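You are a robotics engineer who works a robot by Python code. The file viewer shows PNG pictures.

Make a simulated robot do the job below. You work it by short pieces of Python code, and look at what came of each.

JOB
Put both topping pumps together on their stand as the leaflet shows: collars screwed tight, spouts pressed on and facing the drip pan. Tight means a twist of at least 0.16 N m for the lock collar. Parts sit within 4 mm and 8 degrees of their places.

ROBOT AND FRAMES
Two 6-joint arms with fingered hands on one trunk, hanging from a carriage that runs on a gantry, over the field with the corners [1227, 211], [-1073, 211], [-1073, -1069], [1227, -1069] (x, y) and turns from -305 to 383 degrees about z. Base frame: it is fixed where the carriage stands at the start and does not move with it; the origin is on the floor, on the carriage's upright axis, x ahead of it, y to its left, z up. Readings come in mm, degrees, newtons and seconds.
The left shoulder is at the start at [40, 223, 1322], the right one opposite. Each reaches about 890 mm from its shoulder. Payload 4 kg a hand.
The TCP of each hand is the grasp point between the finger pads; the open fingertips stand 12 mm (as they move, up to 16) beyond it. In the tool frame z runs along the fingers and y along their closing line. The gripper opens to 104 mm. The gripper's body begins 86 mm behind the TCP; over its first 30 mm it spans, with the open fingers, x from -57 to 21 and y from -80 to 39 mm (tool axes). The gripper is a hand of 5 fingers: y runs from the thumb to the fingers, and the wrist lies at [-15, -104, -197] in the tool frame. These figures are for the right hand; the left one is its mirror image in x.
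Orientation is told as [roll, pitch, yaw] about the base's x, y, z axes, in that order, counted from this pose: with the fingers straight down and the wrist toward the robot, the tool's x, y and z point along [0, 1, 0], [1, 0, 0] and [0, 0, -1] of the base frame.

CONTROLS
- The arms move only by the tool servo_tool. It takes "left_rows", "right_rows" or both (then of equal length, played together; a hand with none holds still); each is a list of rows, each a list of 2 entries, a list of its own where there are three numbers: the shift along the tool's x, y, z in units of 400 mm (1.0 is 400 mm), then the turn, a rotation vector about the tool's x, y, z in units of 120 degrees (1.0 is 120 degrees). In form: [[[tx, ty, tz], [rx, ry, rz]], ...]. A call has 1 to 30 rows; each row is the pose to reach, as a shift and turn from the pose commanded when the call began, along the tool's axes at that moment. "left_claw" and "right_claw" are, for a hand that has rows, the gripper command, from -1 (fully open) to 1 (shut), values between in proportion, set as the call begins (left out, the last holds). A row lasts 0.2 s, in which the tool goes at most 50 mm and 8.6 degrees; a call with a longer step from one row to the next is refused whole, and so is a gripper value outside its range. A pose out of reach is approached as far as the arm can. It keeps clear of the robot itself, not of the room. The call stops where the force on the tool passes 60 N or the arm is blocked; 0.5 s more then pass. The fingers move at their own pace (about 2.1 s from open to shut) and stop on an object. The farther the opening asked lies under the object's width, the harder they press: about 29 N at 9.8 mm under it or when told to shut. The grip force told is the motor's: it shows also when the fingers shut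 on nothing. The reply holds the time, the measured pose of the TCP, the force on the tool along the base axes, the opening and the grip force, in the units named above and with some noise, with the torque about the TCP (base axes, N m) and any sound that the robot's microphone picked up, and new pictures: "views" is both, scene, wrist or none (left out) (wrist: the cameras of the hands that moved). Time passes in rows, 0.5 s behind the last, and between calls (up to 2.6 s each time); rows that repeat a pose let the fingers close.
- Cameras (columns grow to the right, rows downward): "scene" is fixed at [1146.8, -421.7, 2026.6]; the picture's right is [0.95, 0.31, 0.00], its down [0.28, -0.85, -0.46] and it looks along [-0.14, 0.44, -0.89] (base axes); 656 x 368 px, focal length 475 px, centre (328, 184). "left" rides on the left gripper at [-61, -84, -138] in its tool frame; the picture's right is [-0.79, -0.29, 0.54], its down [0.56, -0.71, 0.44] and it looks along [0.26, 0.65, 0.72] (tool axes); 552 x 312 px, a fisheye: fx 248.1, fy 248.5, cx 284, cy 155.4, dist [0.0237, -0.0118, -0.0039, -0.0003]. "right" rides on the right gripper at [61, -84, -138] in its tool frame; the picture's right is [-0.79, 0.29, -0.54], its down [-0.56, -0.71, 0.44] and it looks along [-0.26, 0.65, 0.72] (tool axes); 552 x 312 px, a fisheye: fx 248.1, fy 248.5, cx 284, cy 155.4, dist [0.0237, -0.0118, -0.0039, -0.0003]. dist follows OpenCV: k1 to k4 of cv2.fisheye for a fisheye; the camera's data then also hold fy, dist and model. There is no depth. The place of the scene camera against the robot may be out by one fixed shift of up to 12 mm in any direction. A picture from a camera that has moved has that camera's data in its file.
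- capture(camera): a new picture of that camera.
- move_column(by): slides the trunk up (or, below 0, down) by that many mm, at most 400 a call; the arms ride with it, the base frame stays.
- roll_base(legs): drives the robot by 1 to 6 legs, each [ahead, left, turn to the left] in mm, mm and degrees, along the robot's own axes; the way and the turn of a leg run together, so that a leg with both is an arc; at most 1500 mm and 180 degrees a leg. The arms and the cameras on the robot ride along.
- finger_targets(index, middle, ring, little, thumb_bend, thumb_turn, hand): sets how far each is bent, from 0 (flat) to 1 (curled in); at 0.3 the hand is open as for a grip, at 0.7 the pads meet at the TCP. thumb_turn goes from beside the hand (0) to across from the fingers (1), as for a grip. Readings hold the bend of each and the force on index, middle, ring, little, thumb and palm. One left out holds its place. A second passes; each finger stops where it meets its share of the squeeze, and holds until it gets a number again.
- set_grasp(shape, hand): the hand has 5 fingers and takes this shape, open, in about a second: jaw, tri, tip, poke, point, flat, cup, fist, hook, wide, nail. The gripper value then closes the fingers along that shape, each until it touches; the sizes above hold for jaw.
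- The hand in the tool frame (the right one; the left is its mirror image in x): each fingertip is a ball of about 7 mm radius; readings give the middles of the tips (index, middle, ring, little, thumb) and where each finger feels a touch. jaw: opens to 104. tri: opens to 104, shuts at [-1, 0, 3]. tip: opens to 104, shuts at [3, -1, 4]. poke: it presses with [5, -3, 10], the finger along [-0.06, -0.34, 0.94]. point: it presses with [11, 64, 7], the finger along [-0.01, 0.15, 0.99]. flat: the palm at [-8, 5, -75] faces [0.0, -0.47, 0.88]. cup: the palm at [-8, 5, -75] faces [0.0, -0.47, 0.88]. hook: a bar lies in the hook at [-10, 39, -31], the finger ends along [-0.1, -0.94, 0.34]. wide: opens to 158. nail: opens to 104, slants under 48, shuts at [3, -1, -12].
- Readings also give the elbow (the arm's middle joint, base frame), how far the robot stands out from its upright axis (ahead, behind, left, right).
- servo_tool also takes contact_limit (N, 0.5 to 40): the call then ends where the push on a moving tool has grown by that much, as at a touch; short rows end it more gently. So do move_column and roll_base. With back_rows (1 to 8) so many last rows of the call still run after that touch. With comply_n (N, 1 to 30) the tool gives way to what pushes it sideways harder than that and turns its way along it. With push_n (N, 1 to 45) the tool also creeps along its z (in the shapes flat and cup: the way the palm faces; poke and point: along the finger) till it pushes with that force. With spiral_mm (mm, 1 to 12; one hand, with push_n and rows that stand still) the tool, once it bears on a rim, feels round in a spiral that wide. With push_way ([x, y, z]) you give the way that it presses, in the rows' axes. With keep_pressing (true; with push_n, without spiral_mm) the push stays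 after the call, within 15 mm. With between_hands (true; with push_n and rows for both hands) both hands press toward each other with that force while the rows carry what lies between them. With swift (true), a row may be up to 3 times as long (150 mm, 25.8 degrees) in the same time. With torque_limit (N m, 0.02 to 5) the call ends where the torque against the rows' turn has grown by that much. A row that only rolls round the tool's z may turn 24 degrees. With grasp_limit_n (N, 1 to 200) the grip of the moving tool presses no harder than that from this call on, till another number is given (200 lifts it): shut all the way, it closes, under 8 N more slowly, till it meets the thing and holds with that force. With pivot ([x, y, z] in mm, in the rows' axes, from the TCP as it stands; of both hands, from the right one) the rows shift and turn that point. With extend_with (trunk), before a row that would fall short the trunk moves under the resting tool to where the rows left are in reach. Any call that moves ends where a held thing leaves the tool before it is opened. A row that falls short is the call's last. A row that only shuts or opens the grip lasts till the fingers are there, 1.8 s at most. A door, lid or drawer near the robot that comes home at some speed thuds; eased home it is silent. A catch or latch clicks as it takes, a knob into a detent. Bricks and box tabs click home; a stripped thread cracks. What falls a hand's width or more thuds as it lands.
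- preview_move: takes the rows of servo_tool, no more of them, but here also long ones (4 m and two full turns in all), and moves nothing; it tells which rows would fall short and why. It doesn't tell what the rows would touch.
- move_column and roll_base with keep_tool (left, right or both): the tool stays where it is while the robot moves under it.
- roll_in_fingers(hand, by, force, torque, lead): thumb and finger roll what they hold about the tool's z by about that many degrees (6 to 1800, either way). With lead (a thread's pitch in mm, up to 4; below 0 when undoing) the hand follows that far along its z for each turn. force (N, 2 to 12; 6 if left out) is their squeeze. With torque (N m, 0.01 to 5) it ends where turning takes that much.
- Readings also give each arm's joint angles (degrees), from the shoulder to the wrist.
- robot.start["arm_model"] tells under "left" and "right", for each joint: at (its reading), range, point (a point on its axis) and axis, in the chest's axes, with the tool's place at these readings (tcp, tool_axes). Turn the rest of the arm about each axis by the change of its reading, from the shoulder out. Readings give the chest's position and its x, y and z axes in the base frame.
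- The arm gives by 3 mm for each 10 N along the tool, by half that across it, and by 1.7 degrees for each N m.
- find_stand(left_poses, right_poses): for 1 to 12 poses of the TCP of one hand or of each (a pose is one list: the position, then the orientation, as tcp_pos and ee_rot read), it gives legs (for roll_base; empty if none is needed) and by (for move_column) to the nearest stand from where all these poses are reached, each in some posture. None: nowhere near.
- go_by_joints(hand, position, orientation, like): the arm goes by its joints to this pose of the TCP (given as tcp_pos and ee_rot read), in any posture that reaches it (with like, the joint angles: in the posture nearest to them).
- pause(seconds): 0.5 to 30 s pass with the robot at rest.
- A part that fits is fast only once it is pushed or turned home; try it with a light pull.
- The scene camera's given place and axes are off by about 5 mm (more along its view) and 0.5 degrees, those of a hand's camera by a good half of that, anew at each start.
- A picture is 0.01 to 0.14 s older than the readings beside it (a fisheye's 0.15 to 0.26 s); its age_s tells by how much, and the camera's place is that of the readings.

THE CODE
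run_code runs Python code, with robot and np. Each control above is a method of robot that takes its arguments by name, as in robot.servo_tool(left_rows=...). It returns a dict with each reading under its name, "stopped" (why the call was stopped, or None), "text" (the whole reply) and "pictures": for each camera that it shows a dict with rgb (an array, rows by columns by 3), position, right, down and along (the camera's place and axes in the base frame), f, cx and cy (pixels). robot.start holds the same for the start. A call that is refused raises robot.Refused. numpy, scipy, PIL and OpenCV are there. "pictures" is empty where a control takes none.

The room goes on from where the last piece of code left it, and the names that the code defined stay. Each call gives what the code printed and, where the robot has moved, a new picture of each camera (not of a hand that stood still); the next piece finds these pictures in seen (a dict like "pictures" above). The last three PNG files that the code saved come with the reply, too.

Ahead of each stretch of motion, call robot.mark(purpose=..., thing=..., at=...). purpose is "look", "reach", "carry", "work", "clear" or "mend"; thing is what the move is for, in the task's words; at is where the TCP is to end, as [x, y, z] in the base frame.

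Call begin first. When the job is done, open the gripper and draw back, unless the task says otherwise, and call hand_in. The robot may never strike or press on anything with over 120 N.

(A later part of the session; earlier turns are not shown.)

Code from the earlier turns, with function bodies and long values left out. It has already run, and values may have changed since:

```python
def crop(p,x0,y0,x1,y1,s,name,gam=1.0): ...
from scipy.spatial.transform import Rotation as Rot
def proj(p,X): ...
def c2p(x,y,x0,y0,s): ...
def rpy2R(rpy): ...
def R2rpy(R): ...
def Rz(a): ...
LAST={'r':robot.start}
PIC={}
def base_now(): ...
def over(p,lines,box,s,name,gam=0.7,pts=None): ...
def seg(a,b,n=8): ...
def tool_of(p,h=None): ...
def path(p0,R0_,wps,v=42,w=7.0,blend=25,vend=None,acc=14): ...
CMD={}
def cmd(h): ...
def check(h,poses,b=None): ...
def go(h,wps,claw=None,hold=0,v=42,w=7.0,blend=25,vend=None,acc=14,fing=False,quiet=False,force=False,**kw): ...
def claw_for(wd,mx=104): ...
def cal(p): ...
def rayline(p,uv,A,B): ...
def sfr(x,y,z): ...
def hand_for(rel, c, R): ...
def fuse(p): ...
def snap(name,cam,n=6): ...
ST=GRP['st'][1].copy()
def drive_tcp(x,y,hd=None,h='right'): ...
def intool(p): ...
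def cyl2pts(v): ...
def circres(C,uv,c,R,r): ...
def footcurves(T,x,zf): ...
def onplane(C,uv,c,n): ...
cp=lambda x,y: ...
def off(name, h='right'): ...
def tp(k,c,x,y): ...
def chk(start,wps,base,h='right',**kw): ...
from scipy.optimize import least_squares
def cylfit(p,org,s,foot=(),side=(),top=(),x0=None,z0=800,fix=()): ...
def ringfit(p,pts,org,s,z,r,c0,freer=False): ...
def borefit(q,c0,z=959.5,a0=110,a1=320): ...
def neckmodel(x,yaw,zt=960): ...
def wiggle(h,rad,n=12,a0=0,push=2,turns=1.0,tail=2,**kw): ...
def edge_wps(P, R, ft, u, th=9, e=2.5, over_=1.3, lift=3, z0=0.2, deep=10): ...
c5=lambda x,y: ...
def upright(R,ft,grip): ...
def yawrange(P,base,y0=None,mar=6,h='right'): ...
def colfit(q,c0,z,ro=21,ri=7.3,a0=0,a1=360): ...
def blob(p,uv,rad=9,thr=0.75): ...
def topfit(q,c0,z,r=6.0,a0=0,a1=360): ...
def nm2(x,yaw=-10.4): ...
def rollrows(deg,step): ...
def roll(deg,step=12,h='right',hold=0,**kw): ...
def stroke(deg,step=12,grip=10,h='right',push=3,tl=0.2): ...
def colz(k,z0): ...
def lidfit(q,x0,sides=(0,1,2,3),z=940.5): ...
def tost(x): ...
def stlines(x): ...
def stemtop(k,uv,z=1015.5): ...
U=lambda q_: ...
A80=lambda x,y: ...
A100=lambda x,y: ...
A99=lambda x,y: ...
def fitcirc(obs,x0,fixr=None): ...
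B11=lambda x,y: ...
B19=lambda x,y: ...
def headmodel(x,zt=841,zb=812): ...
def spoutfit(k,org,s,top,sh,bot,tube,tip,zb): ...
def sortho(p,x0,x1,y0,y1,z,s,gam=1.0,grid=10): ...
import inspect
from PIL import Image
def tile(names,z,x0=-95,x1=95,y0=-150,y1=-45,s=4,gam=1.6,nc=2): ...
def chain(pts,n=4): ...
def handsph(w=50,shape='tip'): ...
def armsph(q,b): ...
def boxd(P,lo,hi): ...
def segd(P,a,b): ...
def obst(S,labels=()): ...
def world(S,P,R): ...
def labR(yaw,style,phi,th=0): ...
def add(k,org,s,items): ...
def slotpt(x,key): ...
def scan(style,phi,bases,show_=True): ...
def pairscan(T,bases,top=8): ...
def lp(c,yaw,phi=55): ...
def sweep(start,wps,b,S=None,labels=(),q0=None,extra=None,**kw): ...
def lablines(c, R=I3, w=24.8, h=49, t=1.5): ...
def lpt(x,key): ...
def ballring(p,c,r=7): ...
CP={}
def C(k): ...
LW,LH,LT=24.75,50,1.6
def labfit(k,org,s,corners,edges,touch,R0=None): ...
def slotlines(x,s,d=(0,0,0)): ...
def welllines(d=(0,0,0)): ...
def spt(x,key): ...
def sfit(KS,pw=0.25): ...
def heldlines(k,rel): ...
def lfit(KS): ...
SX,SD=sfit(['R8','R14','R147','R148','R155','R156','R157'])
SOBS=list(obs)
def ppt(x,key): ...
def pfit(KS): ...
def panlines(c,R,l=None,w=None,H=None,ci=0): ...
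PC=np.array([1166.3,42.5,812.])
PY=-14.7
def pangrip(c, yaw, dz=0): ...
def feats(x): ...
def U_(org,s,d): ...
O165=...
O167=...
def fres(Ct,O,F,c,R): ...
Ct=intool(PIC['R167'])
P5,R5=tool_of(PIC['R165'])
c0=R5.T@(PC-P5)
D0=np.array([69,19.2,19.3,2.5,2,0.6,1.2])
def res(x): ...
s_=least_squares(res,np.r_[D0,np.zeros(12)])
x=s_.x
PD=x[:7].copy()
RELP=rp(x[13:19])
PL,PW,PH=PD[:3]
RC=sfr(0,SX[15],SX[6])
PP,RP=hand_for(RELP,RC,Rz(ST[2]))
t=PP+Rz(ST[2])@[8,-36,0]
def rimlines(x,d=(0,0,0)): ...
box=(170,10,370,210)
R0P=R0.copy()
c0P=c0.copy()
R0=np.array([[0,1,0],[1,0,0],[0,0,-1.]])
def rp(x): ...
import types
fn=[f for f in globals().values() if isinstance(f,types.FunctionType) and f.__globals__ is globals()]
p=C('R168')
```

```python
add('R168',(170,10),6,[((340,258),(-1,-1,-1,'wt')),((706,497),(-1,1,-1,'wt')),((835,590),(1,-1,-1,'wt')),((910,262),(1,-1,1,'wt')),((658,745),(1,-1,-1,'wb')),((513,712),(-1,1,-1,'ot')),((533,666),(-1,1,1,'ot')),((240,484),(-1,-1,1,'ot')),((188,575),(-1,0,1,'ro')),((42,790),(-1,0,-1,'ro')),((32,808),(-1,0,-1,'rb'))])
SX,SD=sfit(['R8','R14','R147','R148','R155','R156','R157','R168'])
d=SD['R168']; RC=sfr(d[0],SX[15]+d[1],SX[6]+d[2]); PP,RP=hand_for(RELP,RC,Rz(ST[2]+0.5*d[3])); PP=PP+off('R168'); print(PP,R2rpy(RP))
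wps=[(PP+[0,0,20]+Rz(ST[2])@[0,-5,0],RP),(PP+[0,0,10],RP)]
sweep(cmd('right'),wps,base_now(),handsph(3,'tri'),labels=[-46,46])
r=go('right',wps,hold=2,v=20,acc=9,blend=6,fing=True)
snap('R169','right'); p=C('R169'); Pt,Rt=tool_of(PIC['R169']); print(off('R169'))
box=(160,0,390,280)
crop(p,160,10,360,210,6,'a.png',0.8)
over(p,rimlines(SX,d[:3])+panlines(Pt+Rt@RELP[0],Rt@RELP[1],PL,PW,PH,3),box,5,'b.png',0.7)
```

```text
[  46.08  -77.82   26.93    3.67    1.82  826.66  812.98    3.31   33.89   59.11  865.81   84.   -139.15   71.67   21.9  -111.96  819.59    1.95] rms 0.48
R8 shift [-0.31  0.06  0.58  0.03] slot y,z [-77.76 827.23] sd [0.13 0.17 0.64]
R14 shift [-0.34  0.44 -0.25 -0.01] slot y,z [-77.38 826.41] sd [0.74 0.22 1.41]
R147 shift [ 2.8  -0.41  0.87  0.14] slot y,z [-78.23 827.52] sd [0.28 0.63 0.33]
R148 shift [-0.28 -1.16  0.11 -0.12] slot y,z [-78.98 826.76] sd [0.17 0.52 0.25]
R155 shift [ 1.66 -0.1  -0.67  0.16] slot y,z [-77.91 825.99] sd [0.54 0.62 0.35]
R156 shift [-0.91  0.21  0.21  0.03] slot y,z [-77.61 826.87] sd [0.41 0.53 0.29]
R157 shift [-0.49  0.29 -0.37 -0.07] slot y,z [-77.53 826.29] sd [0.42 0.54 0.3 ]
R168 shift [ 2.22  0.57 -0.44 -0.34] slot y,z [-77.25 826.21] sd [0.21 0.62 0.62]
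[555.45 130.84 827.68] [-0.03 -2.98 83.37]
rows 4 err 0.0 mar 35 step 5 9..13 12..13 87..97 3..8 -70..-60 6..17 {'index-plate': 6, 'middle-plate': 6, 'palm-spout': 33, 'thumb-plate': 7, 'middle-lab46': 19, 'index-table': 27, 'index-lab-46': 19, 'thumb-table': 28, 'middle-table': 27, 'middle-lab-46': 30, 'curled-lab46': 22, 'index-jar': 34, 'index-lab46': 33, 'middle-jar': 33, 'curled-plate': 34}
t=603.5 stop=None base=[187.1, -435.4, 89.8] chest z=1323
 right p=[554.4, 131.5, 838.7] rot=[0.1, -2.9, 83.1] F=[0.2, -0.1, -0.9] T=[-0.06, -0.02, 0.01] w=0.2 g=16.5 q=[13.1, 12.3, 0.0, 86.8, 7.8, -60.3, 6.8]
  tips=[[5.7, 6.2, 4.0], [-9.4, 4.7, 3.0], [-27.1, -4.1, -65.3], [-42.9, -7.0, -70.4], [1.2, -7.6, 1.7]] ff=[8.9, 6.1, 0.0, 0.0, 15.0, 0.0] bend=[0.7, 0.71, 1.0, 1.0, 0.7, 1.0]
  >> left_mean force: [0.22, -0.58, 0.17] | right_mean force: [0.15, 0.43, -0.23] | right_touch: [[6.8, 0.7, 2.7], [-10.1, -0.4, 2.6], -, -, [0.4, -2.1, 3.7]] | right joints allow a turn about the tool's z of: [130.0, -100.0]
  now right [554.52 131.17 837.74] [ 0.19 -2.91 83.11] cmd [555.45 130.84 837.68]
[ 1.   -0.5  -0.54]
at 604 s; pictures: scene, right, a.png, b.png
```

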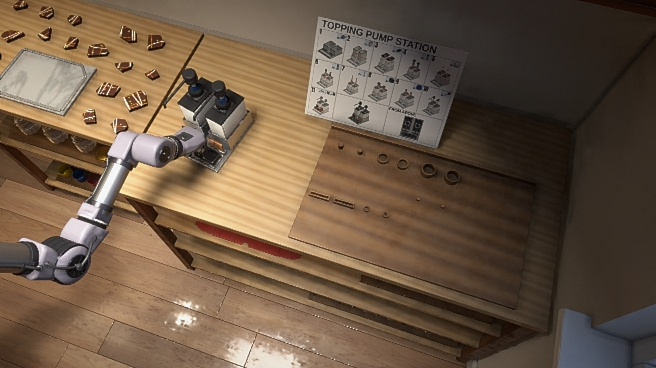

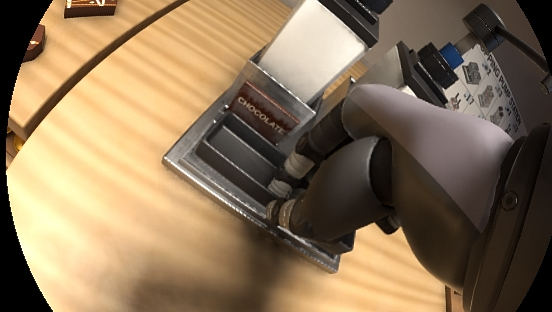

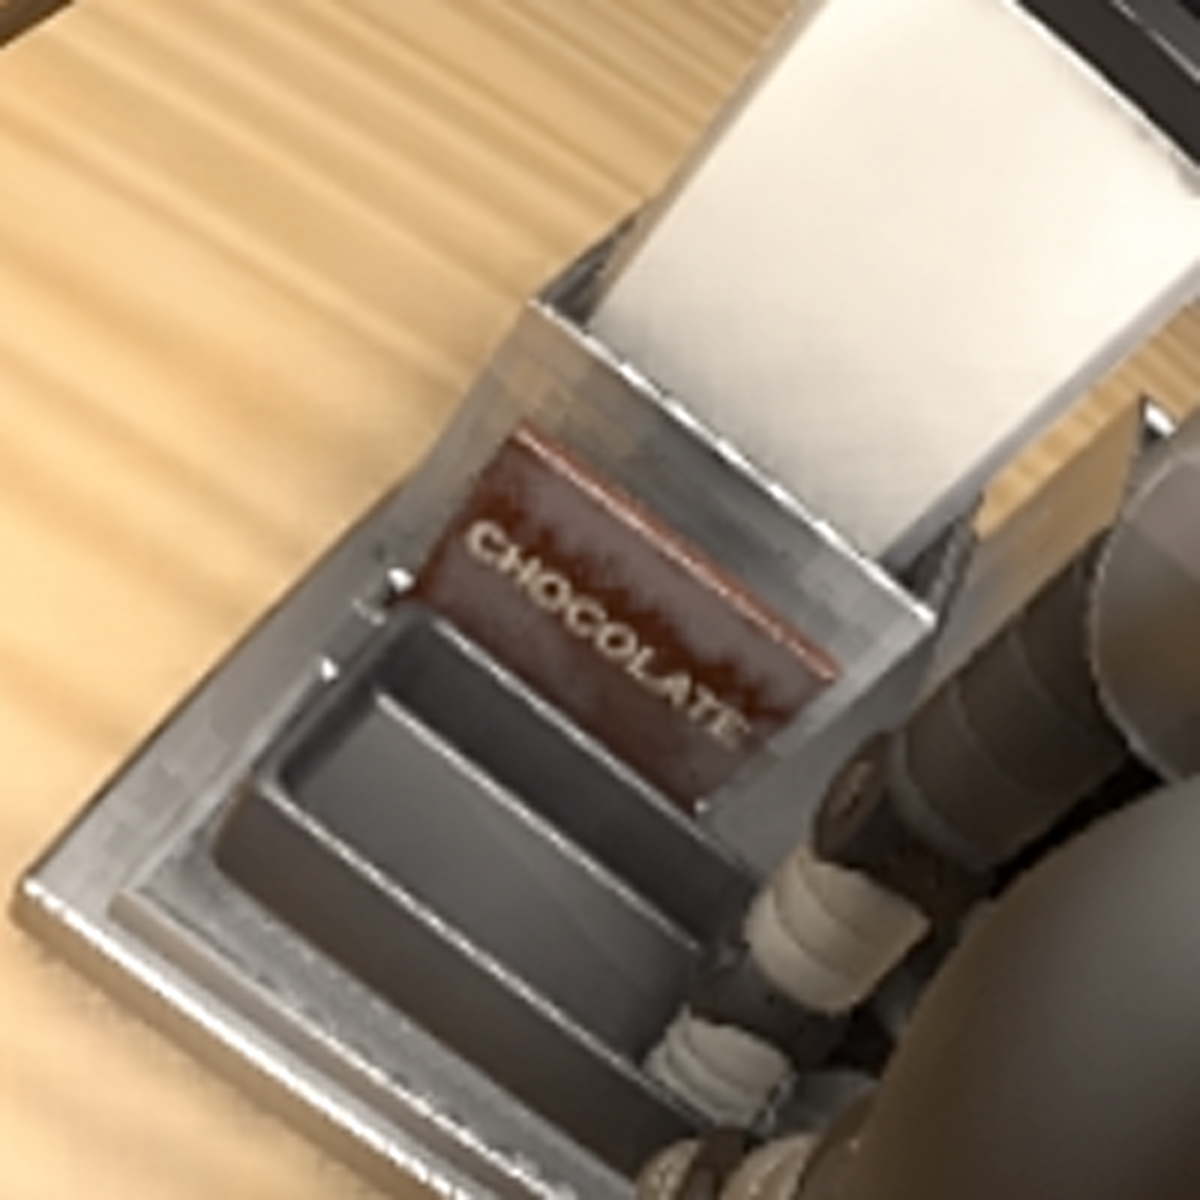

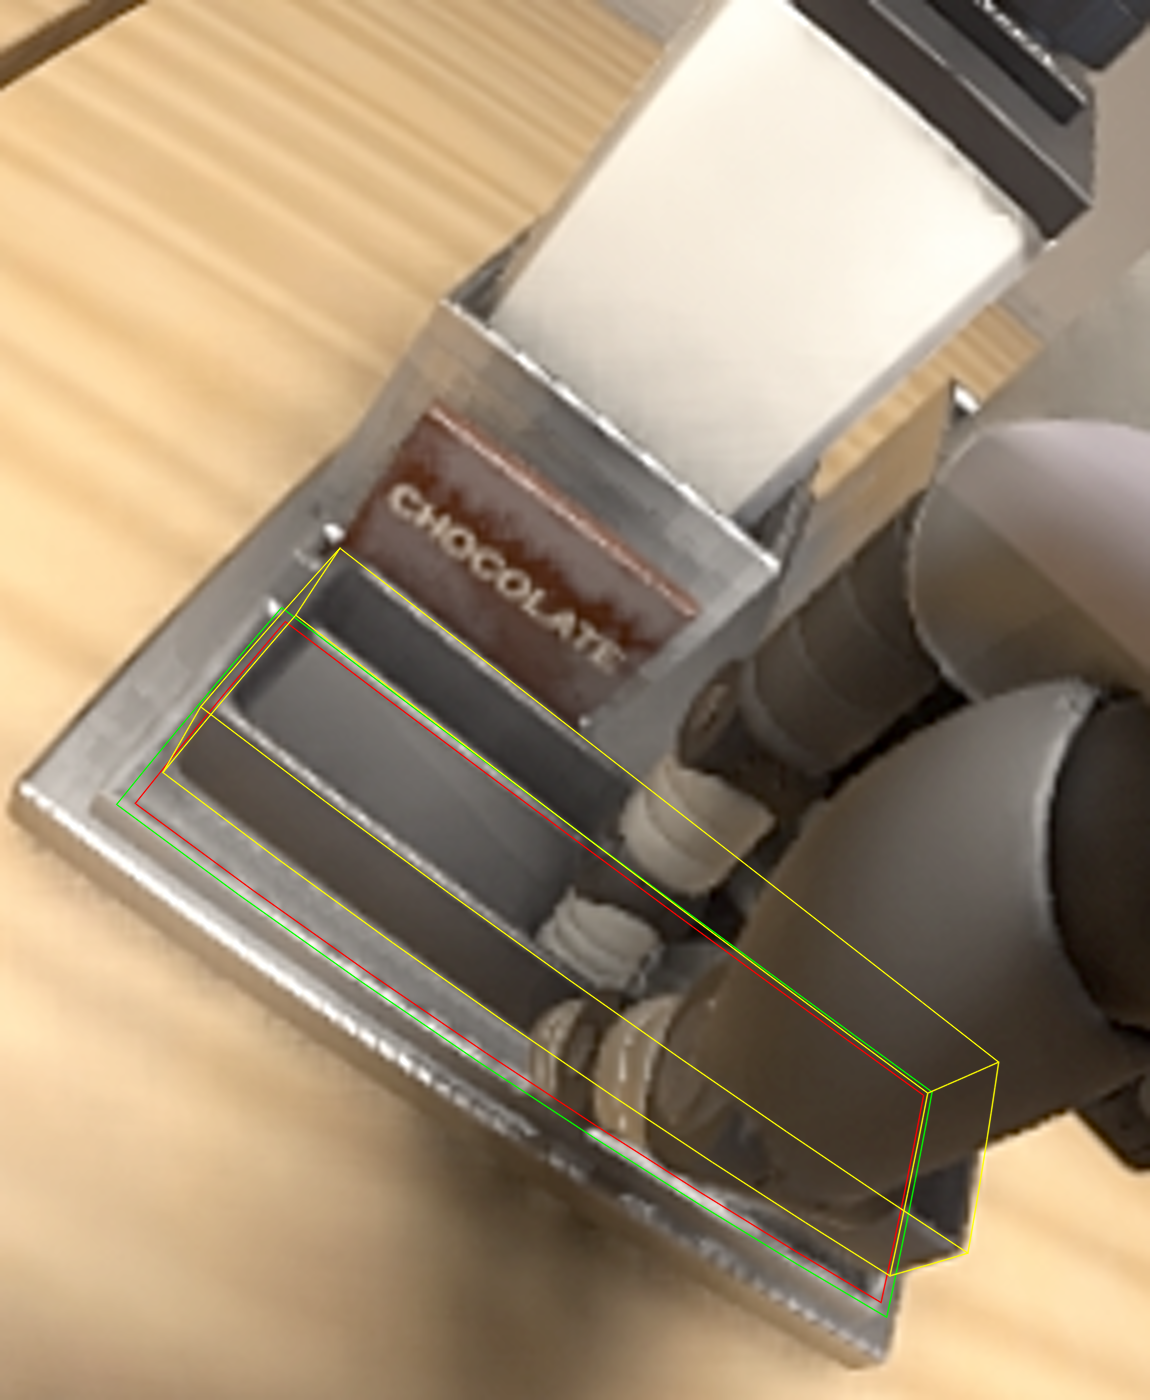

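```python
add('R169',(160,10),6,[((530,303),(-1,-1,-1,'wt')),((936,622),(-1,1,-1,'wt')),((1145,397),(1,-1,1,'wt')),((395,565),(-1,-1,1,'ot')),((322,655),(-1,0,1,'ro')),((117,893),(-1,0,-1,'ro')),((107,915),(-1,0,-1,'rb')),((20,888),(-1,0,0,'pl'))])
add('R169',(160,0),5,[((885,1361),(1,0,0,'pl')),((880,1306),(1,0,-1,'ro'))])
SX,SD=sfit(['R8','R14','R147','R148','R155','R156','R157','R168','R169'])
d=SD['R169']; RC=sfr(*(Rz(d[3])@[0,SX[15]+78,0]+[d[0],d[1]-78,SX[6]+d[2]]))
e=Rz(-ST[2])@(Pt+Rt@RELP[0]-RC); er=np.degrees(Rot.from_matrix(Rz(-ST[2]-d[3])@Rt@RELP[1]).as_rotvec()); print('pan - recess',e,er)
over(p,rimlines(SX,d[:3])+panlines(Pt+Rt@RELP[0],Rt@RELP[1],PL,PW,PH,3),(305,225,365,280),14,'a.png',0.6)
crop(p,305,225,365,280,14,'b.png',0.6)
```

```text
[  46.09  -77.74   26.93    3.68    1.81  826.6   812.92    3.32   33.88   59.05  865.79   84.05 -139.23   71.73   21.88 -111.86  819.55    1.98] rms 0.48
R8 shift [-0.32 -0.01  0.57  0.03] slot y,z [-77.74 827.17] sd [0.13 0.16 0.6 ]
R14 shift [-0.36  0.37 -0.24 -0.01] slot y,z [-77.37 826.36] sd [0.74 0.22 1.39]
R147 shift [ 2.78 -0.39  0.86  0.13] slot y,z [-78.13 827.47] sd [0.28 0.61 0.32]
R148 shift [-0.3  -1.1   0.1  -0.12] slot y,z [-78.84 826.7 ] sd [0.17 0.5  0.24]
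R155 shift [ 1.63 -0.13 -0.63  0.13] slot y,z [-77.87 825.97] sd [0.51 0.59 0.34]
R156 shift [-0.95  0.19  0.25  0.03] slot y,z [-77.55 826.85] sd [0.38 0.51 0.29]
R157 shift [-0.55  0.3  -0.35 -0.1 ] slot y,z [-77.44 826.25] sd [0.39 0.52 0.29]
R168 shift [ 2.26  0.56 -0.44 -0.3 ] slot y,z [-77.18 826.16] sd [0.2  0.6  0.61]
R169 shift [-0.3   0.04 -0.09 -0.03] slot y,z [-77.7  826.51] sd [0.2  0.49 0.49]
pan - recess [ 1.55  0.98 10.78] [-0.09  0.17 -0.39]
at 604 s; pictures: a.png, b.png
```

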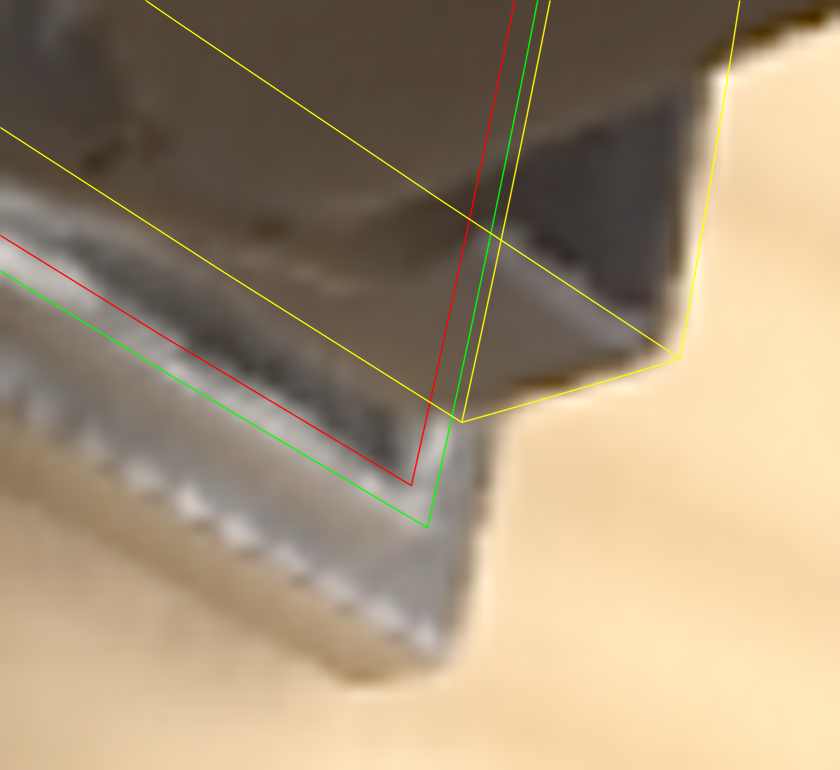

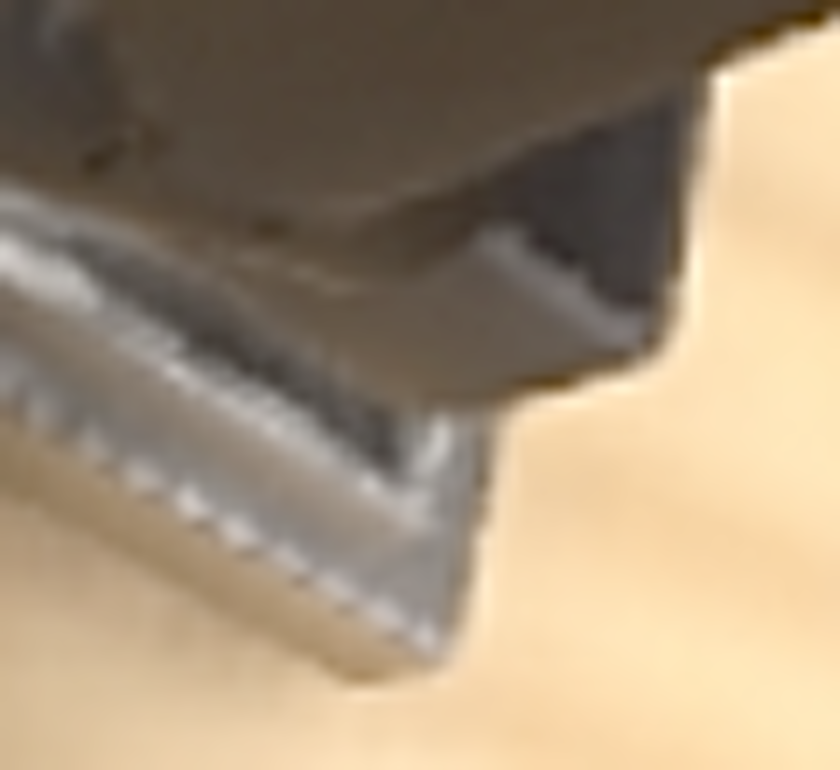

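```python
P,R=cmd('right'); P1=P+Rz(ST[2])@[-1.3,-1.0,0]; R1=Rz(0.35)@R
r=go('right',[(P1+[0,0,-1.5],R1),(P1+[0,0,-12.6],R1)],v=3.2,acc=2,blend=0.5,vend=1.2,hold=2,contact_limit=3.5,fing=True)
snap('R170','right'); p=C('R170'); Pt,Rt=tool_of(PIC['R170']); print(Pt-tool_of(PIC['R169'])[0])
over(p,panlines(Pt+Rt@RELP[0],Rt@RELP[1],PL,PW,PH,3),box,5,'b.png',0.7)
```

```text
t=605.5 stop=stopped in row 7 (right hand): the force on the tool changed by as much as was asked; the commanded pose now lies on the row's line, as far along as the tool got base=[187.1, -435.4, 89.8] chest z=1323
 right p=[552.6, 130.0, 828.3] rot=[0.2, -2.9, 83.6] F=[-0.4, -0.8, 0.9] T=[0.0, 0.0, 0.03] w=0.1 g=15.4 q=[12.8, 11.9, 0.0, 85.4, 7.9, -58.5, 6.0]
  tips=[[6.0, 6.1, 3.5], [-9.4, 4.7, 3.0], [-27.1, -4.1, -65.3], [-42.9, -7.0, -70.4], [-0.7, -7.0, 3.5]] ff=[8.3, 6.2, 0.1, 0.1, 15.6, 0.1] bend=[0.71, 0.71, 1.0, 1.0, 0.7, 1.0]
  >> right_touch: [[5.7, 1.0, 2.9], [-10.2, -0.6, 3.2], -, -, [0.3, -2.2, 3.2]] | right joints allow a turn about the tool's z of: [130.0, -100.0] | stopped in row 7 (right hand): the force on the tool changed by as much as was asked; the commanded pose now lies on the row's line, as far along as the tool got
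  now right [553.79 131.38 828.32] [ 0.04 -2.99 83.65] cmd None
[-1.26 -0.64 -9.91]
at 605 s; pictures: scene, right, b.png
```

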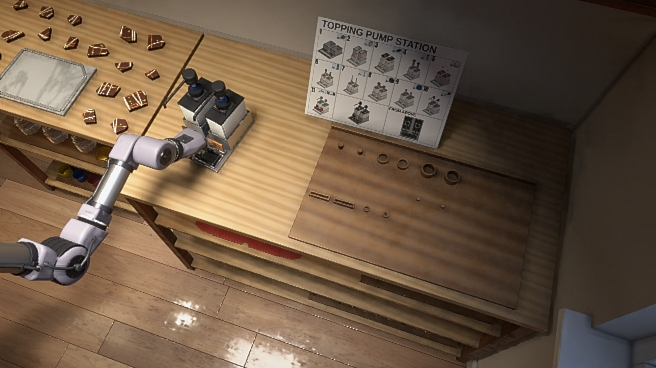

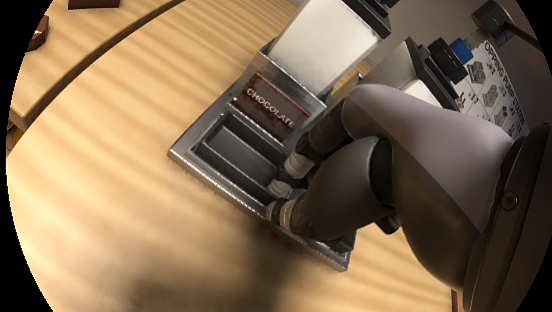

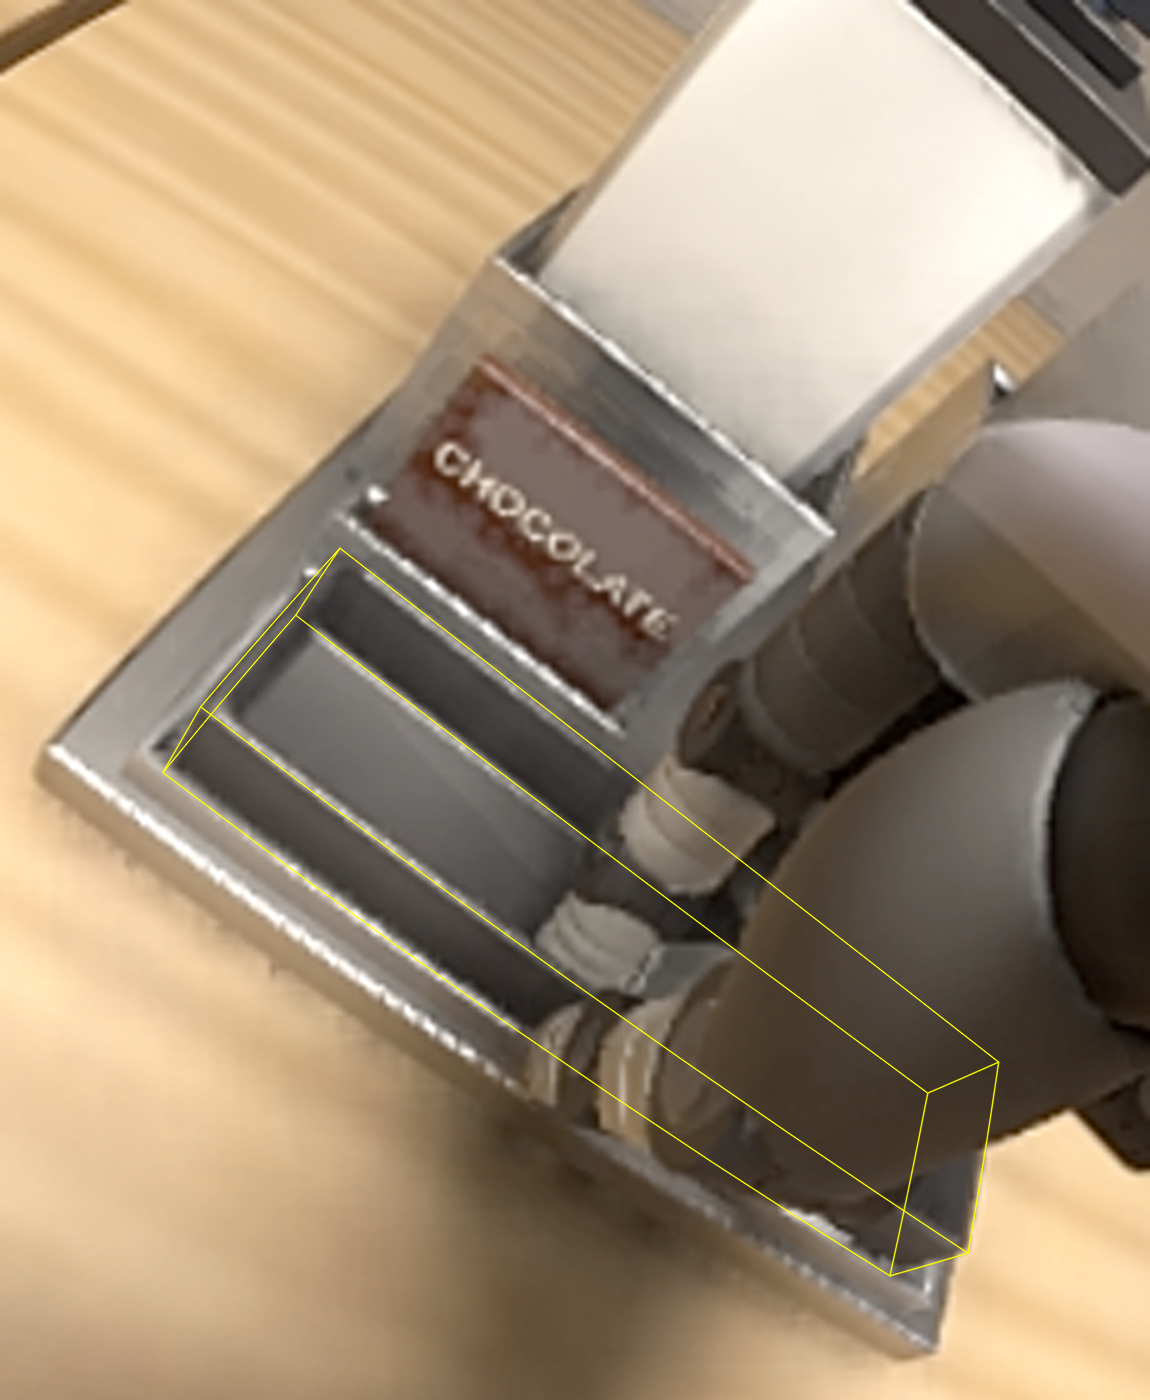

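```python
CMD['right']=(tool_of(PIC['R170'])[0],R1); P,R=cmd('right')
PE=sfr(30,-262,965); RE=rpy2R([0,-12,88])
robot.mark(purpose='clear',thing='drip pan',at=[float(v) for v in PE])
r=go('right',[(P+[0,0,0.8],R)],claw=claw_for(15),hold=2,fing=True)
snap('R171','right'); p=C('R171'); Pt,Rt=tool_of(PIC['R171'])
over(p,panlines(Pt+Rt@RELP[0],Rt@RELP[1],PL,PW,PH,3),box,5,'b.png',0.7)
P,R=cmd('right'); WE=[(P+[0,0,26],R),(P+Rz(ST[2])@[8,-45,55],R),(PE,RE)]
sweep((P,R),WE,base_now(),handsph(16,'tri'),labels=[-46,46])
```

```text
t=607.2 stop=None base=[187.1, -435.4, 89.8] chest z=1323
 right p=[552.7, 130.0, 828.7] rot=[0.2, -2.9, 83.6] F=[-0.2, 0.0, -0.1] T=[0.0, -0.02, 0.0] w=16.0 g=0.0 q=[12.8, 11.9, 0.0, 85.4, 8.0, -58.6, 6.0]
  tips=[[7.1, 14.6, 3.7], [-10.2, 14.3, 4.2], [-26.2, -7.9, -55.1], [-41.9, -9.9, -61.8], [-0.3, -14.9, 3.1]] ff=[0.0, 0.1, 0.1, 0.0, 0.0, 0.0] bend=[0.65, 0.65, 0.95, 0.96, 0.64, 1.0]
  >> left_mean force: [-0.26, 0.35, -0.1] | right_mean force: [-0.05, -0.28, -0.19] | right joints allow a turn about the tool's z of: [130.0, -100.0]
  now right [553.89 131.49 828.62] [ 0.04 -2.99 83.65] cmd [553.2  130.69 829.11]
rows 8 err 0.0 mar 14 step 10 -19..13 12..40 85..130 8..16 -69..-58 6..31 {'index-jar': 32, 'index-plate': 11, 'index-table': 32, 'index-lab-46': 16, 'index-lab46': 33, 'thumb-plate': 12, 'thumb-table': 32, 'middle-jar': 32, 'middle-plate': 11, 'middle-table': 32, 'middle-lab-46': 26, 'middle-lab46': 19, 'curled-lab46': 23, 'palm-spout': 27}
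at 607 s; pictures: scene, right, b.png
```

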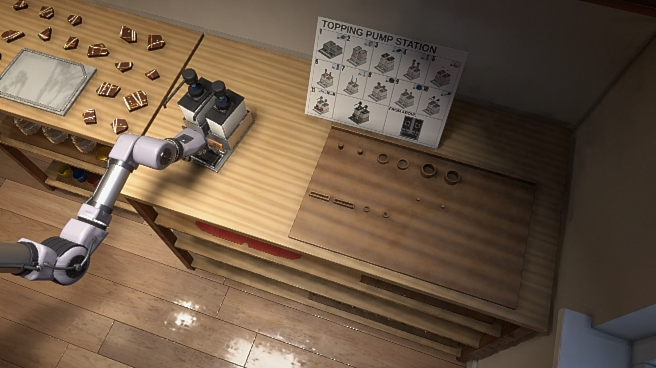

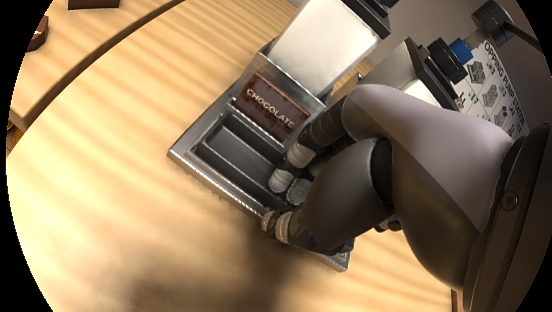

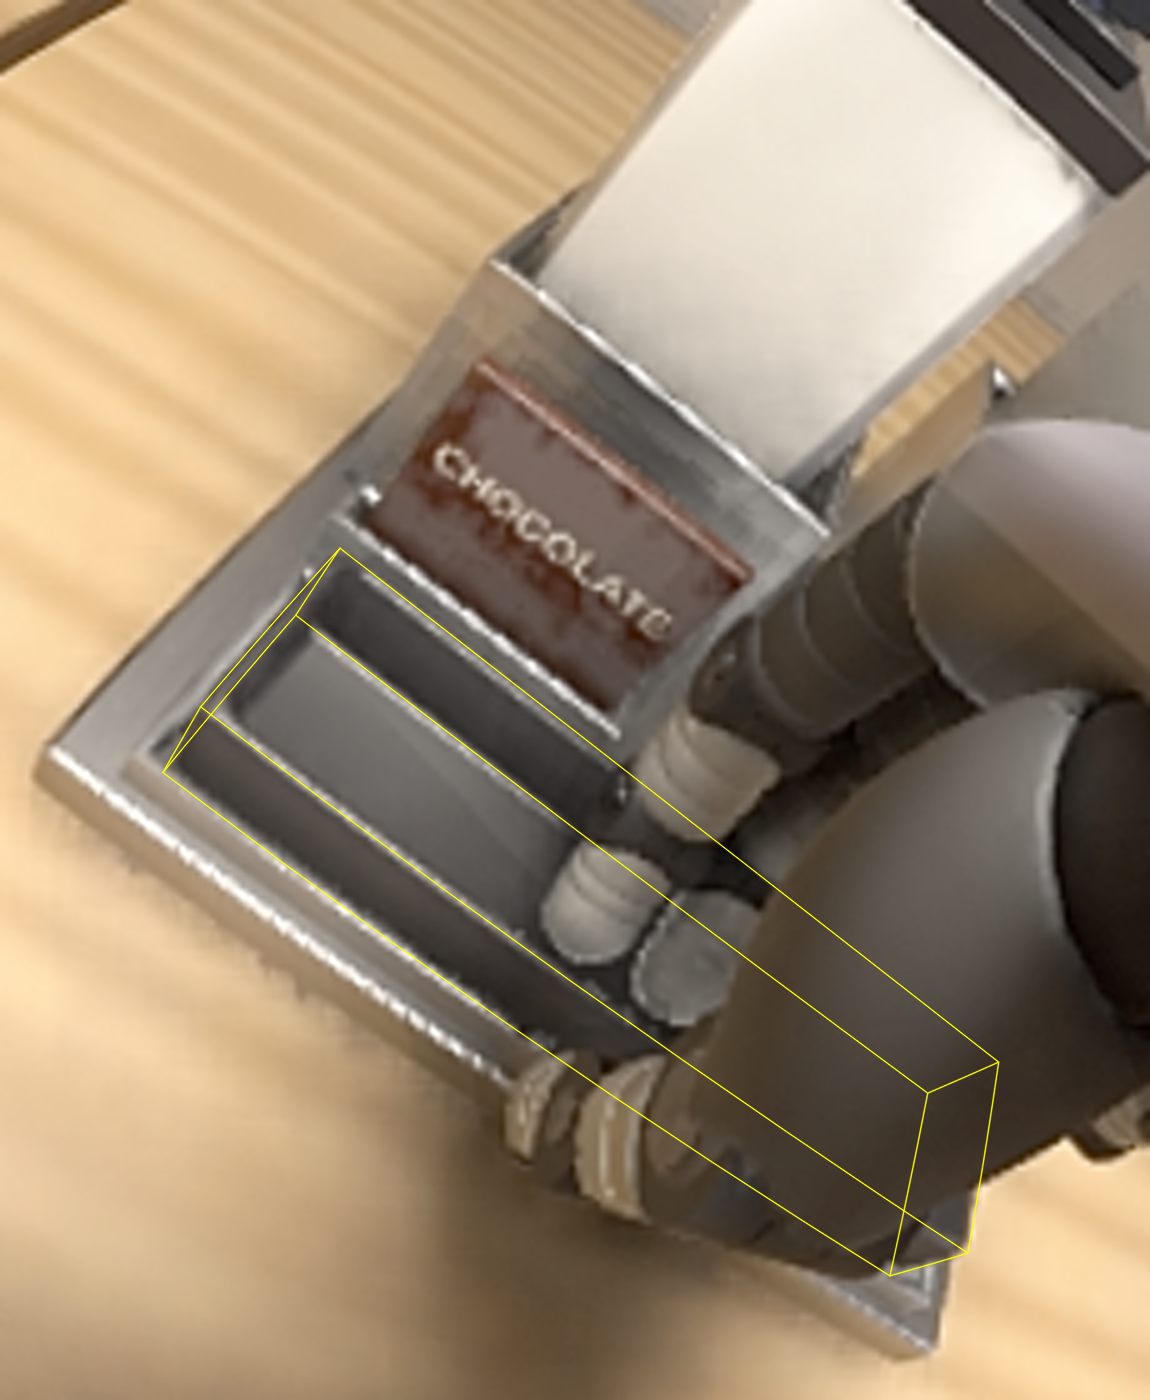

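```python
Ct=intool(PIC['R171']); KP=np.array([sfr(x_,y_,z_) for x_,y_,z_ in[(-46,0,1032),(46,0,1032),(-46,-108,1010),(46,-108,1010),(-72,-134,830),(72,-134,830),(71,-78,862),(76,-55,940)]])
for c_,o_ in [((150,-230,940),[0,-12,88]),((170,-220,950),[0,-20,95]),((190,-200,950),[0,-20,100]),((200,-210,940),[0,-25,105]),((200,-190,960),[0,-15,115]),((220,-190,950),[0,-25,115])]:
    P_=sfr(*c_); R_=rpy2R(o_); uv=proj(Ct,(KP-P_)@R_); print(c_,o_,np.round(uv).astype(int).tolist())
    sweep((P,R),WE[:2]+[(P_,R_)],base_now(),handsph(60,'tri'),labels=[-46,46])
```

```text
(150, -230, 940) [0, -12, 88] [[260, -37], [312, 0], [211, -35], [278, 12], [126, 83], [203, 152], [234, 116], [276, 71]]
rows 9 err 0.0 mar 30 step 15 -36..13 12..74 85..113 8..27 -68..-23 6..64 {'index-jar': 16, 'index-plate': 12, 'index-table': 33, 'index-lab-46': 0, 'index-lab46': 27, 'thumb-plate': 26, 'thumb-table': 31, 'middle-jar': 16, 'middle-plate': 12, 'middle-table': 33, 'middle-lab-46': 17, 'middle-lab46': 8, 'curled-lab46': 23, 'palm-spout': 26}
(170, -220, 950) [0, -20, 95] [[251, -7], [297, 27], [203, -11], [260, 31], [120, 96], [186, 167], [219, 135], [260, 92]]
rows 10 err 56.1 mar 27 step 53 -39..13 12..75 85..111 -30..30 -68..1 6..101 {'index-jar': 16, 'index-plate': 11, 'index-table': 32, 'index-lab-46': 0, 'index-lab46': 27, 'thumb-plate': 26, 'thumb-table': 30, 'middle-jar': 16, 'middle-plate': 11, 'middle-table': 32, 'middle-lab-46': 17, 'middle-lab46': 8, 'curled-lab46': 23, 'palm-spout': 27}
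(190, -200, 950) [0, -20, 100] [[251, -7], [295, 26], [197, -15], [249, 24], [117, 90], [174, 162], [211, 133], [253, 89]]
rows 10 err 0.0 mar 32 step 14 -34..13 12..77 85..108 8..47 -68..-1 6..31 {'index-jar': 16, 'index-plate': 12, 'index-table': 33, 'index-lab-46': 0, 'index-lab46': 27, 'thumb-plate': 26, 'thumb-table': 30, 'middle-jar': 16, 'middle-plate': 12, 'middle-table': 33, 'middle-lab-46': 17, 'middle-lab46': 8, 'curled-lab46': 23, 'palm-spout': 27}
(200, -210, 940) [0, -25, 105] [[258, 8], [299, 38], [211, -4], [257, 30], [129, 92], [180, 160], [217, 136], [259, 94]]
rows 10 err 11.5 mar 15 step 18 -51..13 12..94 85..108 8..78 -68..23 1..12 {'index-jar': 16, 'index-plate': 12, 'index-table': 33, 'index-lab-46': 0, 'index-lab46': 27, 'thumb-plate': 26, 'thumb-table': 31, 'middle-jar': 16, 'middle-plate': 12, 'middle-table': 33, 'middle-lab-46': 17, 'middle-lab46': 8, 'curled-lab46': 23, 'palm-spout': 26}
(200, -190, 960) [0, -15, 115] [[289, 8], [327, 42], [233, -4], [272, 34], [156, 85], [193, 157], [234, 137], [278, 100]]
rows 10 err 0.0 mar 35 step 20 -13..13 12..75 85..106 8..111 -68..-32 -47..9 {'index-jar': 16, 'index-plate': 12, 'index-table': 33, 'index-lab-46': 0, 'index-lab46': 27, 'thumb-plate': 26, 'thumb-table': 31, 'middle-jar': 16, 'middle-plate': 12, 'middle-table': 33, 'middle-lab-46': 17, 'middle-lab46': 8, 'curled-lab46': 23, 'palm-spout': 26}
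(220, -190, 950) [0, -25, 115] [[267, 22], [303, 50], [217, 7], [254, 37], [140, 95], [176, 160], [216, 141], [259, 103]]
rows 11 err 0.0 mar 26 step 34 -17..13 12..74 79..106 8..138 -68..-22 -75..9 {'index-jar': 16, 'index-plate': 12, 'index-table': 33, 'index-lab-46': 0, 'index-lab46': 27, 'thumb-plate': 26, 'thumb-table': 30, 'middle-jar': 16, 'middle-plate': 12, 'middle-table': 33, 'middle-lab-46': 17, 'middle-lab46': 8, 'curled-lab46': 23, 'palm-spout': 27}
at 607 s; pictures: none, as the robot has not moved
```

```python
for c_,o_ in [((60,-235,985),[0,-5,100]),((80,-240,985),[0,-8,108]),((90,-240,1000),[0,-5,112]),((70,-250,1000),[0,-10,105])]:
    P_=sfr(*c_); R_=rpy2R(o_); uv=proj(Ct,(KP-P_)@R_); print(c_,o_,np.round(uv).astype(int).tolist())
    sweep((P,R),WE[:2]+[(P_,R_)],base_now(),handsph(16,'tri'),labels=[-46,46])
    print(obst(world(np.vstack(list(handsph(104,'tri').values())),P_,R_)))
```

```text
(60, -235, 985) [0, -5, 100] [[335, 31], [380, 79], [289, 47], [348, 111], [197, 132], [261, 208], [293, 178], [337, 147]]
rows 8 err 0.0 mar 20 step 11 -14..13 12..60 85..124 8..42 -71..-55 6..24 {'index-jar': 32, 'index-plate': 11, 'index-table': 32, 'index-lab-46': 17, 'index-lab46': 34, 'thumb-plate': 12, 'thumb-table': 32, 'middle-jar': 32, 'middle-plate': 11, 'middle-table': 32, 'middle-lab-46': 27, 'middle-lab46': 19, 'curled-lab46': 23, 'palm-spout': 26}
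{'spout': 46.61679864156382, 'jar': 122.30459143475619, 'plate': 162.28692412534465, 'table': 170.2801686899112}
(80, -240, 985) [0, -8, 108] [[340, 44], [381, 90], [293, 50], [345, 111], [203, 130], [258, 209], [291, 183], [336, 153]]
rows 9 err 111.0 mar 21 step 19 -36..13 12..92 85..123 8..50 -69..-14 6..32 {'index-jar': 32, 'index-plate': 10, 'index-table': 31, 'index-lab-46': 16, 'index-lab46': 33, 'thumb-plate': 11, 'thumb-table': 31, 'middle-jar': 32, 'middle-plate': 10, 'middle-table': 31, 'middle-lab-46': 26, 'middle-lab46': 18, 'curled-lab46': 23, 'palm-spout': 27}
{'spout': 56.29041991872978, 'jar': 130.17711894741336, 'plate': 167.01287791312896, 'table': 167.1739437705421}
(90, -240, 1000) [0, -5, 112] [[344, 49], [383, 96], [294, 54], [340, 115], [209, 127], [255, 205], [290, 182], [334, 156]]
rows 9 err 115.0 mar 22 step 17 -17..13 12..70 85..122 8..71 -70..-44 -3..15 {'index-jar': 32, 'index-plate': 11, 'index-table': 32, 'index-lab-46': 17, 'index-lab46': 34, 'thumb-plate': 12, 'thumb-table': 32, 'middle-jar': 32, 'middle-plate': 11, 'middle-table': 32, 'middle-lab-46': 27, 'middle-lab46': 19, 'curled-lab46': 23, 'palm-spout': 26}
{'spout': 58.76015235955893, 'jar': 136.03114245728875, 'plate': 178.8793726959358, 'table': 185.2801686899112}
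(70, -250, 1000) [0, -10, 105] [[329, 54], [369, 98], [285, 65], [337, 122], [199, 142], [256, 215], [287, 189], [328, 160]]
rows 9 err 247.7 mar 12 step 52 -41..13 12..92 85..132 8..67 -70..-18 6..62 {'index-jar': 32, 'index-plate': 10, 'index-table': 31, 'index-lab-46': 16, 'index-lab46': 33, 'thumb-plate': 12, 'thumb-table': 31, 'middle-jar': 32, 'middle-plate': 10, 'middle-table': 31, 'middle-lab-46': 26, 'middle-lab46': 19, 'curled-lab46': 23, 'palm-spout': 27}
{'spout': 66.84949311823634, 'jar': 145.35944745527888, 'plate': 185.91716241131883, 'table': 180.11908995745364}
at 607 s; pictures: none, as the robot has not moved
```

```python
PE=sfr(40,-250,925); RE=rpy2R([0,-4,92]); robot.mark(purpose='clear',thing='drip pan',at=[float(v) for v in PE])
print(np.round(proj(Ct,(KP-PE)@RE)).astype(int).tolist())
P,R=cmd('right'); Pm=P+Rz(ST[2])@[8,-40,50]
sweep((P,R),[(P+[0,0,26],R),(Pm,R),(PE,RE)],base_now(),handsph(16,'tri'),labels=[-46,46])
poses=path(P,R,[(P+[0,0,26],R),(Pm,R),(PE,RE)],30,7.0,10,None,10)
print(check('right',poses)[:2],[np.round(tost(p_)[1]) for p_,_ in poses],[round(p_[2]) for p_,_ in poses])
r=go('right',[(P+[0,0,26],R),(Pm,R)],v=26,acc=10,blend=8,vend=20,quiet=True)
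if not r['stopped']:
    r=go('right',[(PE,RE)],claw=-1,v=24,acc=14,hold=2)
snap('R172','right'); snap('S172','scene'); crop(PIC['R172'],100,0,440,280,4,'a.png',0.8)
```

```text
[[359, -8], [408, 41], [328, 3], [395, 71], [214, 107], [295, 184], [324, 148], [370, 112]]
rows 7 err 0.0 mar 22 step 10 -12..13 12..37 85..122 8..25 -70..-58 6..18 {'index-jar': 32, 'index-plate': 11, 'index-table': 32, 'index-lab-46': 17, 'index-lab46': 34, 'thumb-plate': 13, 'thumb-table': 32, 'middle-jar': 32, 'middle-plate': 11, 'middle-table': 32, 'middle-lab-46': 27, 'middle-lab46': 19, 'curled-lab46': 24, 'palm-spout': 26}
(np.float64(0.042396185652909035), np.float64(21.695461327558007)) [np.float64(-130.0), np.float64(-133.0), np.float64(-155.0), np.float64(-178.0), np.float64(-200.0), np.float64(-221.0), np.float64(-236.0), np.float64(-245.0), np.float64(-250.0)] [838, 855, 870, 884, 897, 908, 917, 922, 925]
t=610.3 stop=None base=[187.1, -435.4, 89.8] chest z=1323
 right p=[573.4, 3.0, 924.2] rot=[-0.2, -4.1, 91.8] F=[-0.5, -0.9, -0.4] T=[0.0, 0.0, 0.02] w=96.3 g=0.1 q=[-12.3, 37.7, 0.0, 122.7, 25.1, -64.7, 19.0]
  >> left_mean force: [0.06, 0.39, -0.09] | right_mean force: [0.03, -0.34, 0.04] | right joints allow a turn about the tool's z of: [110.0, -100.0]
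  now right [573.65   3.94 924.67] [-0.04 -4.14 91.9 ] cmd [573.75   5.2  925.  ]
at 613 s; pictures: scene, right, a.png
```

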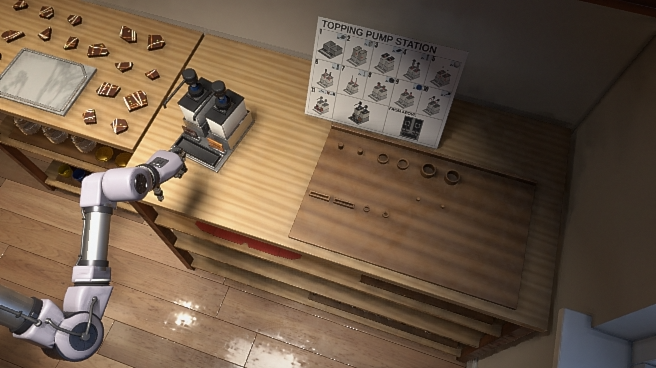

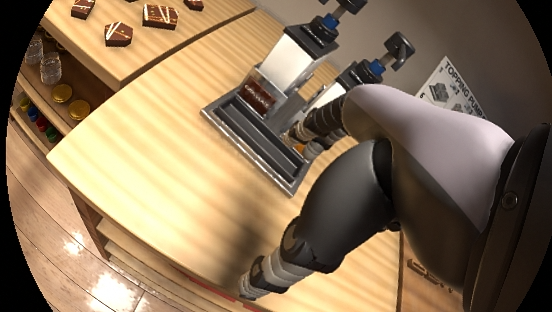

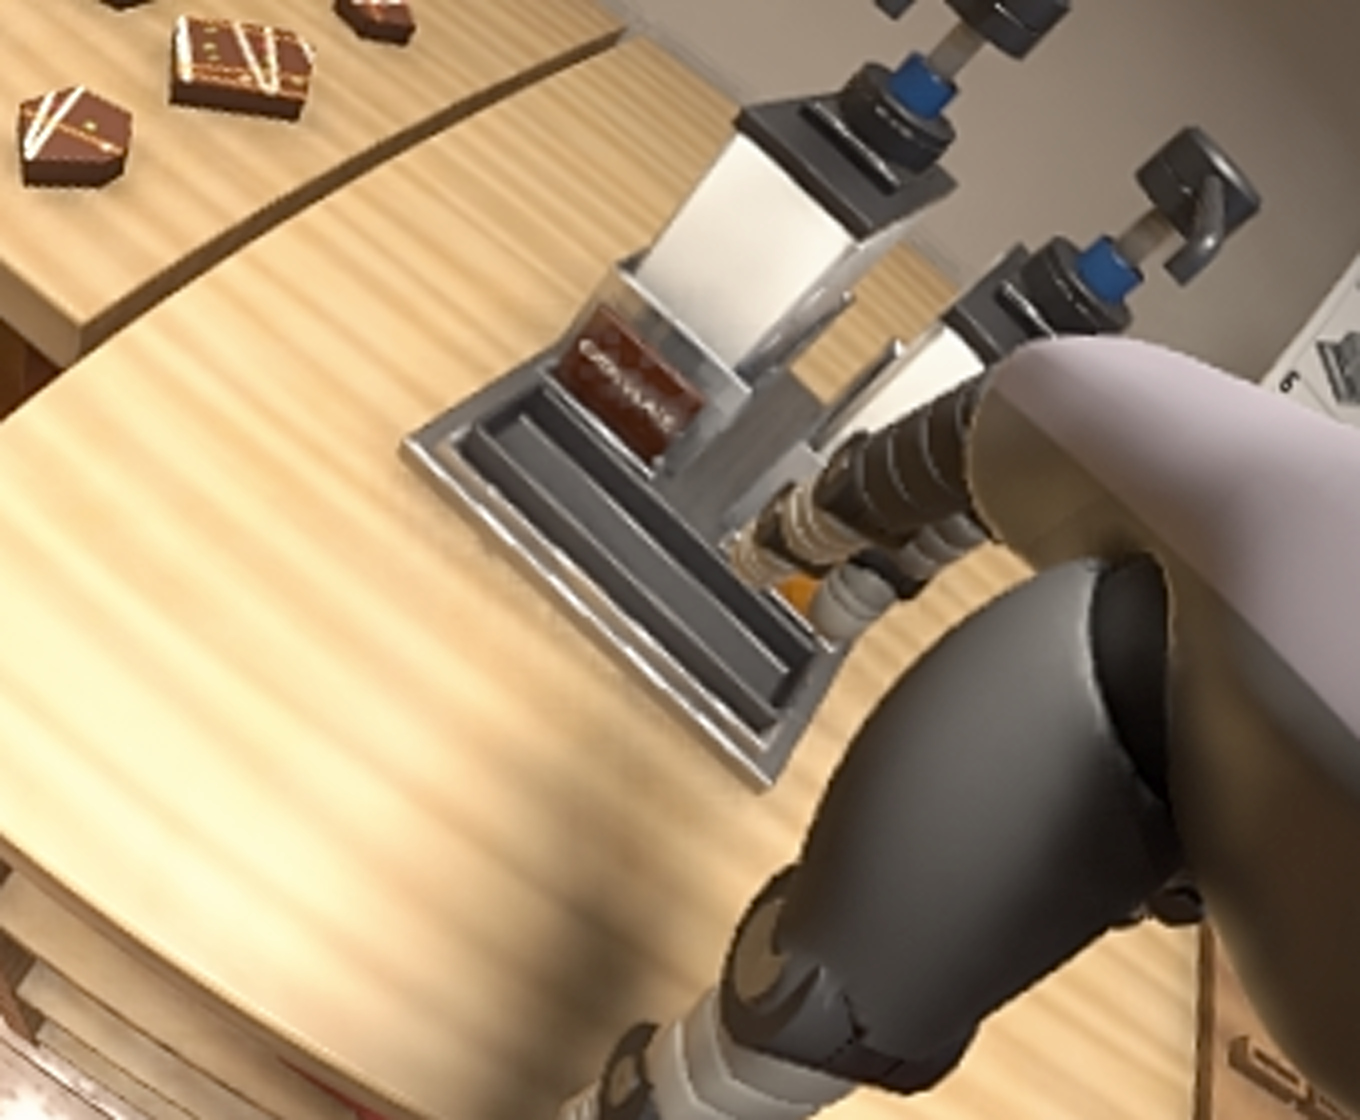

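```python
p=C('R172')
def model():
    L=panlines(sfr(0,SX[15],SX[6]),Rz(ST[2]),PL,PW,PH,3)
    for s in(-1,1):
        L+=[(l,1) for l in lablines(sfr(s*46.1,SX[1],SX[6]+49.5),Rz(ST[2]),LW,36,LT)]
        L+=[(seg(sfr(s*46,-18,1025),sfr(s*46,-104,1022.3)),0),(seg(sfr(s*46,-104,1022.3),sfr(s*46,-108.5,1010)),0)]
        t_=np.linspace(0,2*np.pi,40)
        for z in(1003,1030): L+=[(np.array([sfr(s*46+18.4*np.cos(a_),18.4*np.sin(a_),z) for a_ in t_]),2)]
    return L
over(p,model(),(190,0,430,210),5,'a.png',0.8)
ps=cal(PIC['S172']); 
im1=over(ps,model(),(160,55,265,180),7,None,0.7); im2=over(ps,[],(160,55,265,180),7,None,0.7); Image.fromarray(np.hstack([im1,im2])).save('b.png')
# the leaflet's last pictures, from the best stored view
best=[]
for k,q_ in PIC.items():
    if k[0]!='R': continue
    c_=np.array([1050,400,860.]); dd=c_-q_['position']; uv=proj(q_,c_)[0]
    if dd@q_['along']>0 and 60<uv[0]<500 and 30<uv[1]<90: best.append((np.linalg.norm(dd),k,uv))
best.sort(key=lambda a:a[0]); print(best[:8])
k=best[0][1]; crop(PIC[k],int(max(best[0][2][0]-130,0)),0,int(min(best[0][2][0]+130,552)),150,5,'c.png',0.7)
```

```text
[(np.float64(258.31916811131236), 'R89', array([236.5 ,  85.26])), (np.float64(418.74536286793244), 'R130', array([394.88,  80.12])), (np.float64(465.76498238467167), 'R81', array([384.12,  87.89])), (np.float64(482.05326382063635), 'R19', array([218.63,  33.91])), (np.float64(516.7976769898977), 'R2', array([70.14, 32.59])), (np.float64(558.6796584108706), 'R38', array([164.78,  59.16]))]
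at 613 s; pictures: a.png, b.png, c.png
```

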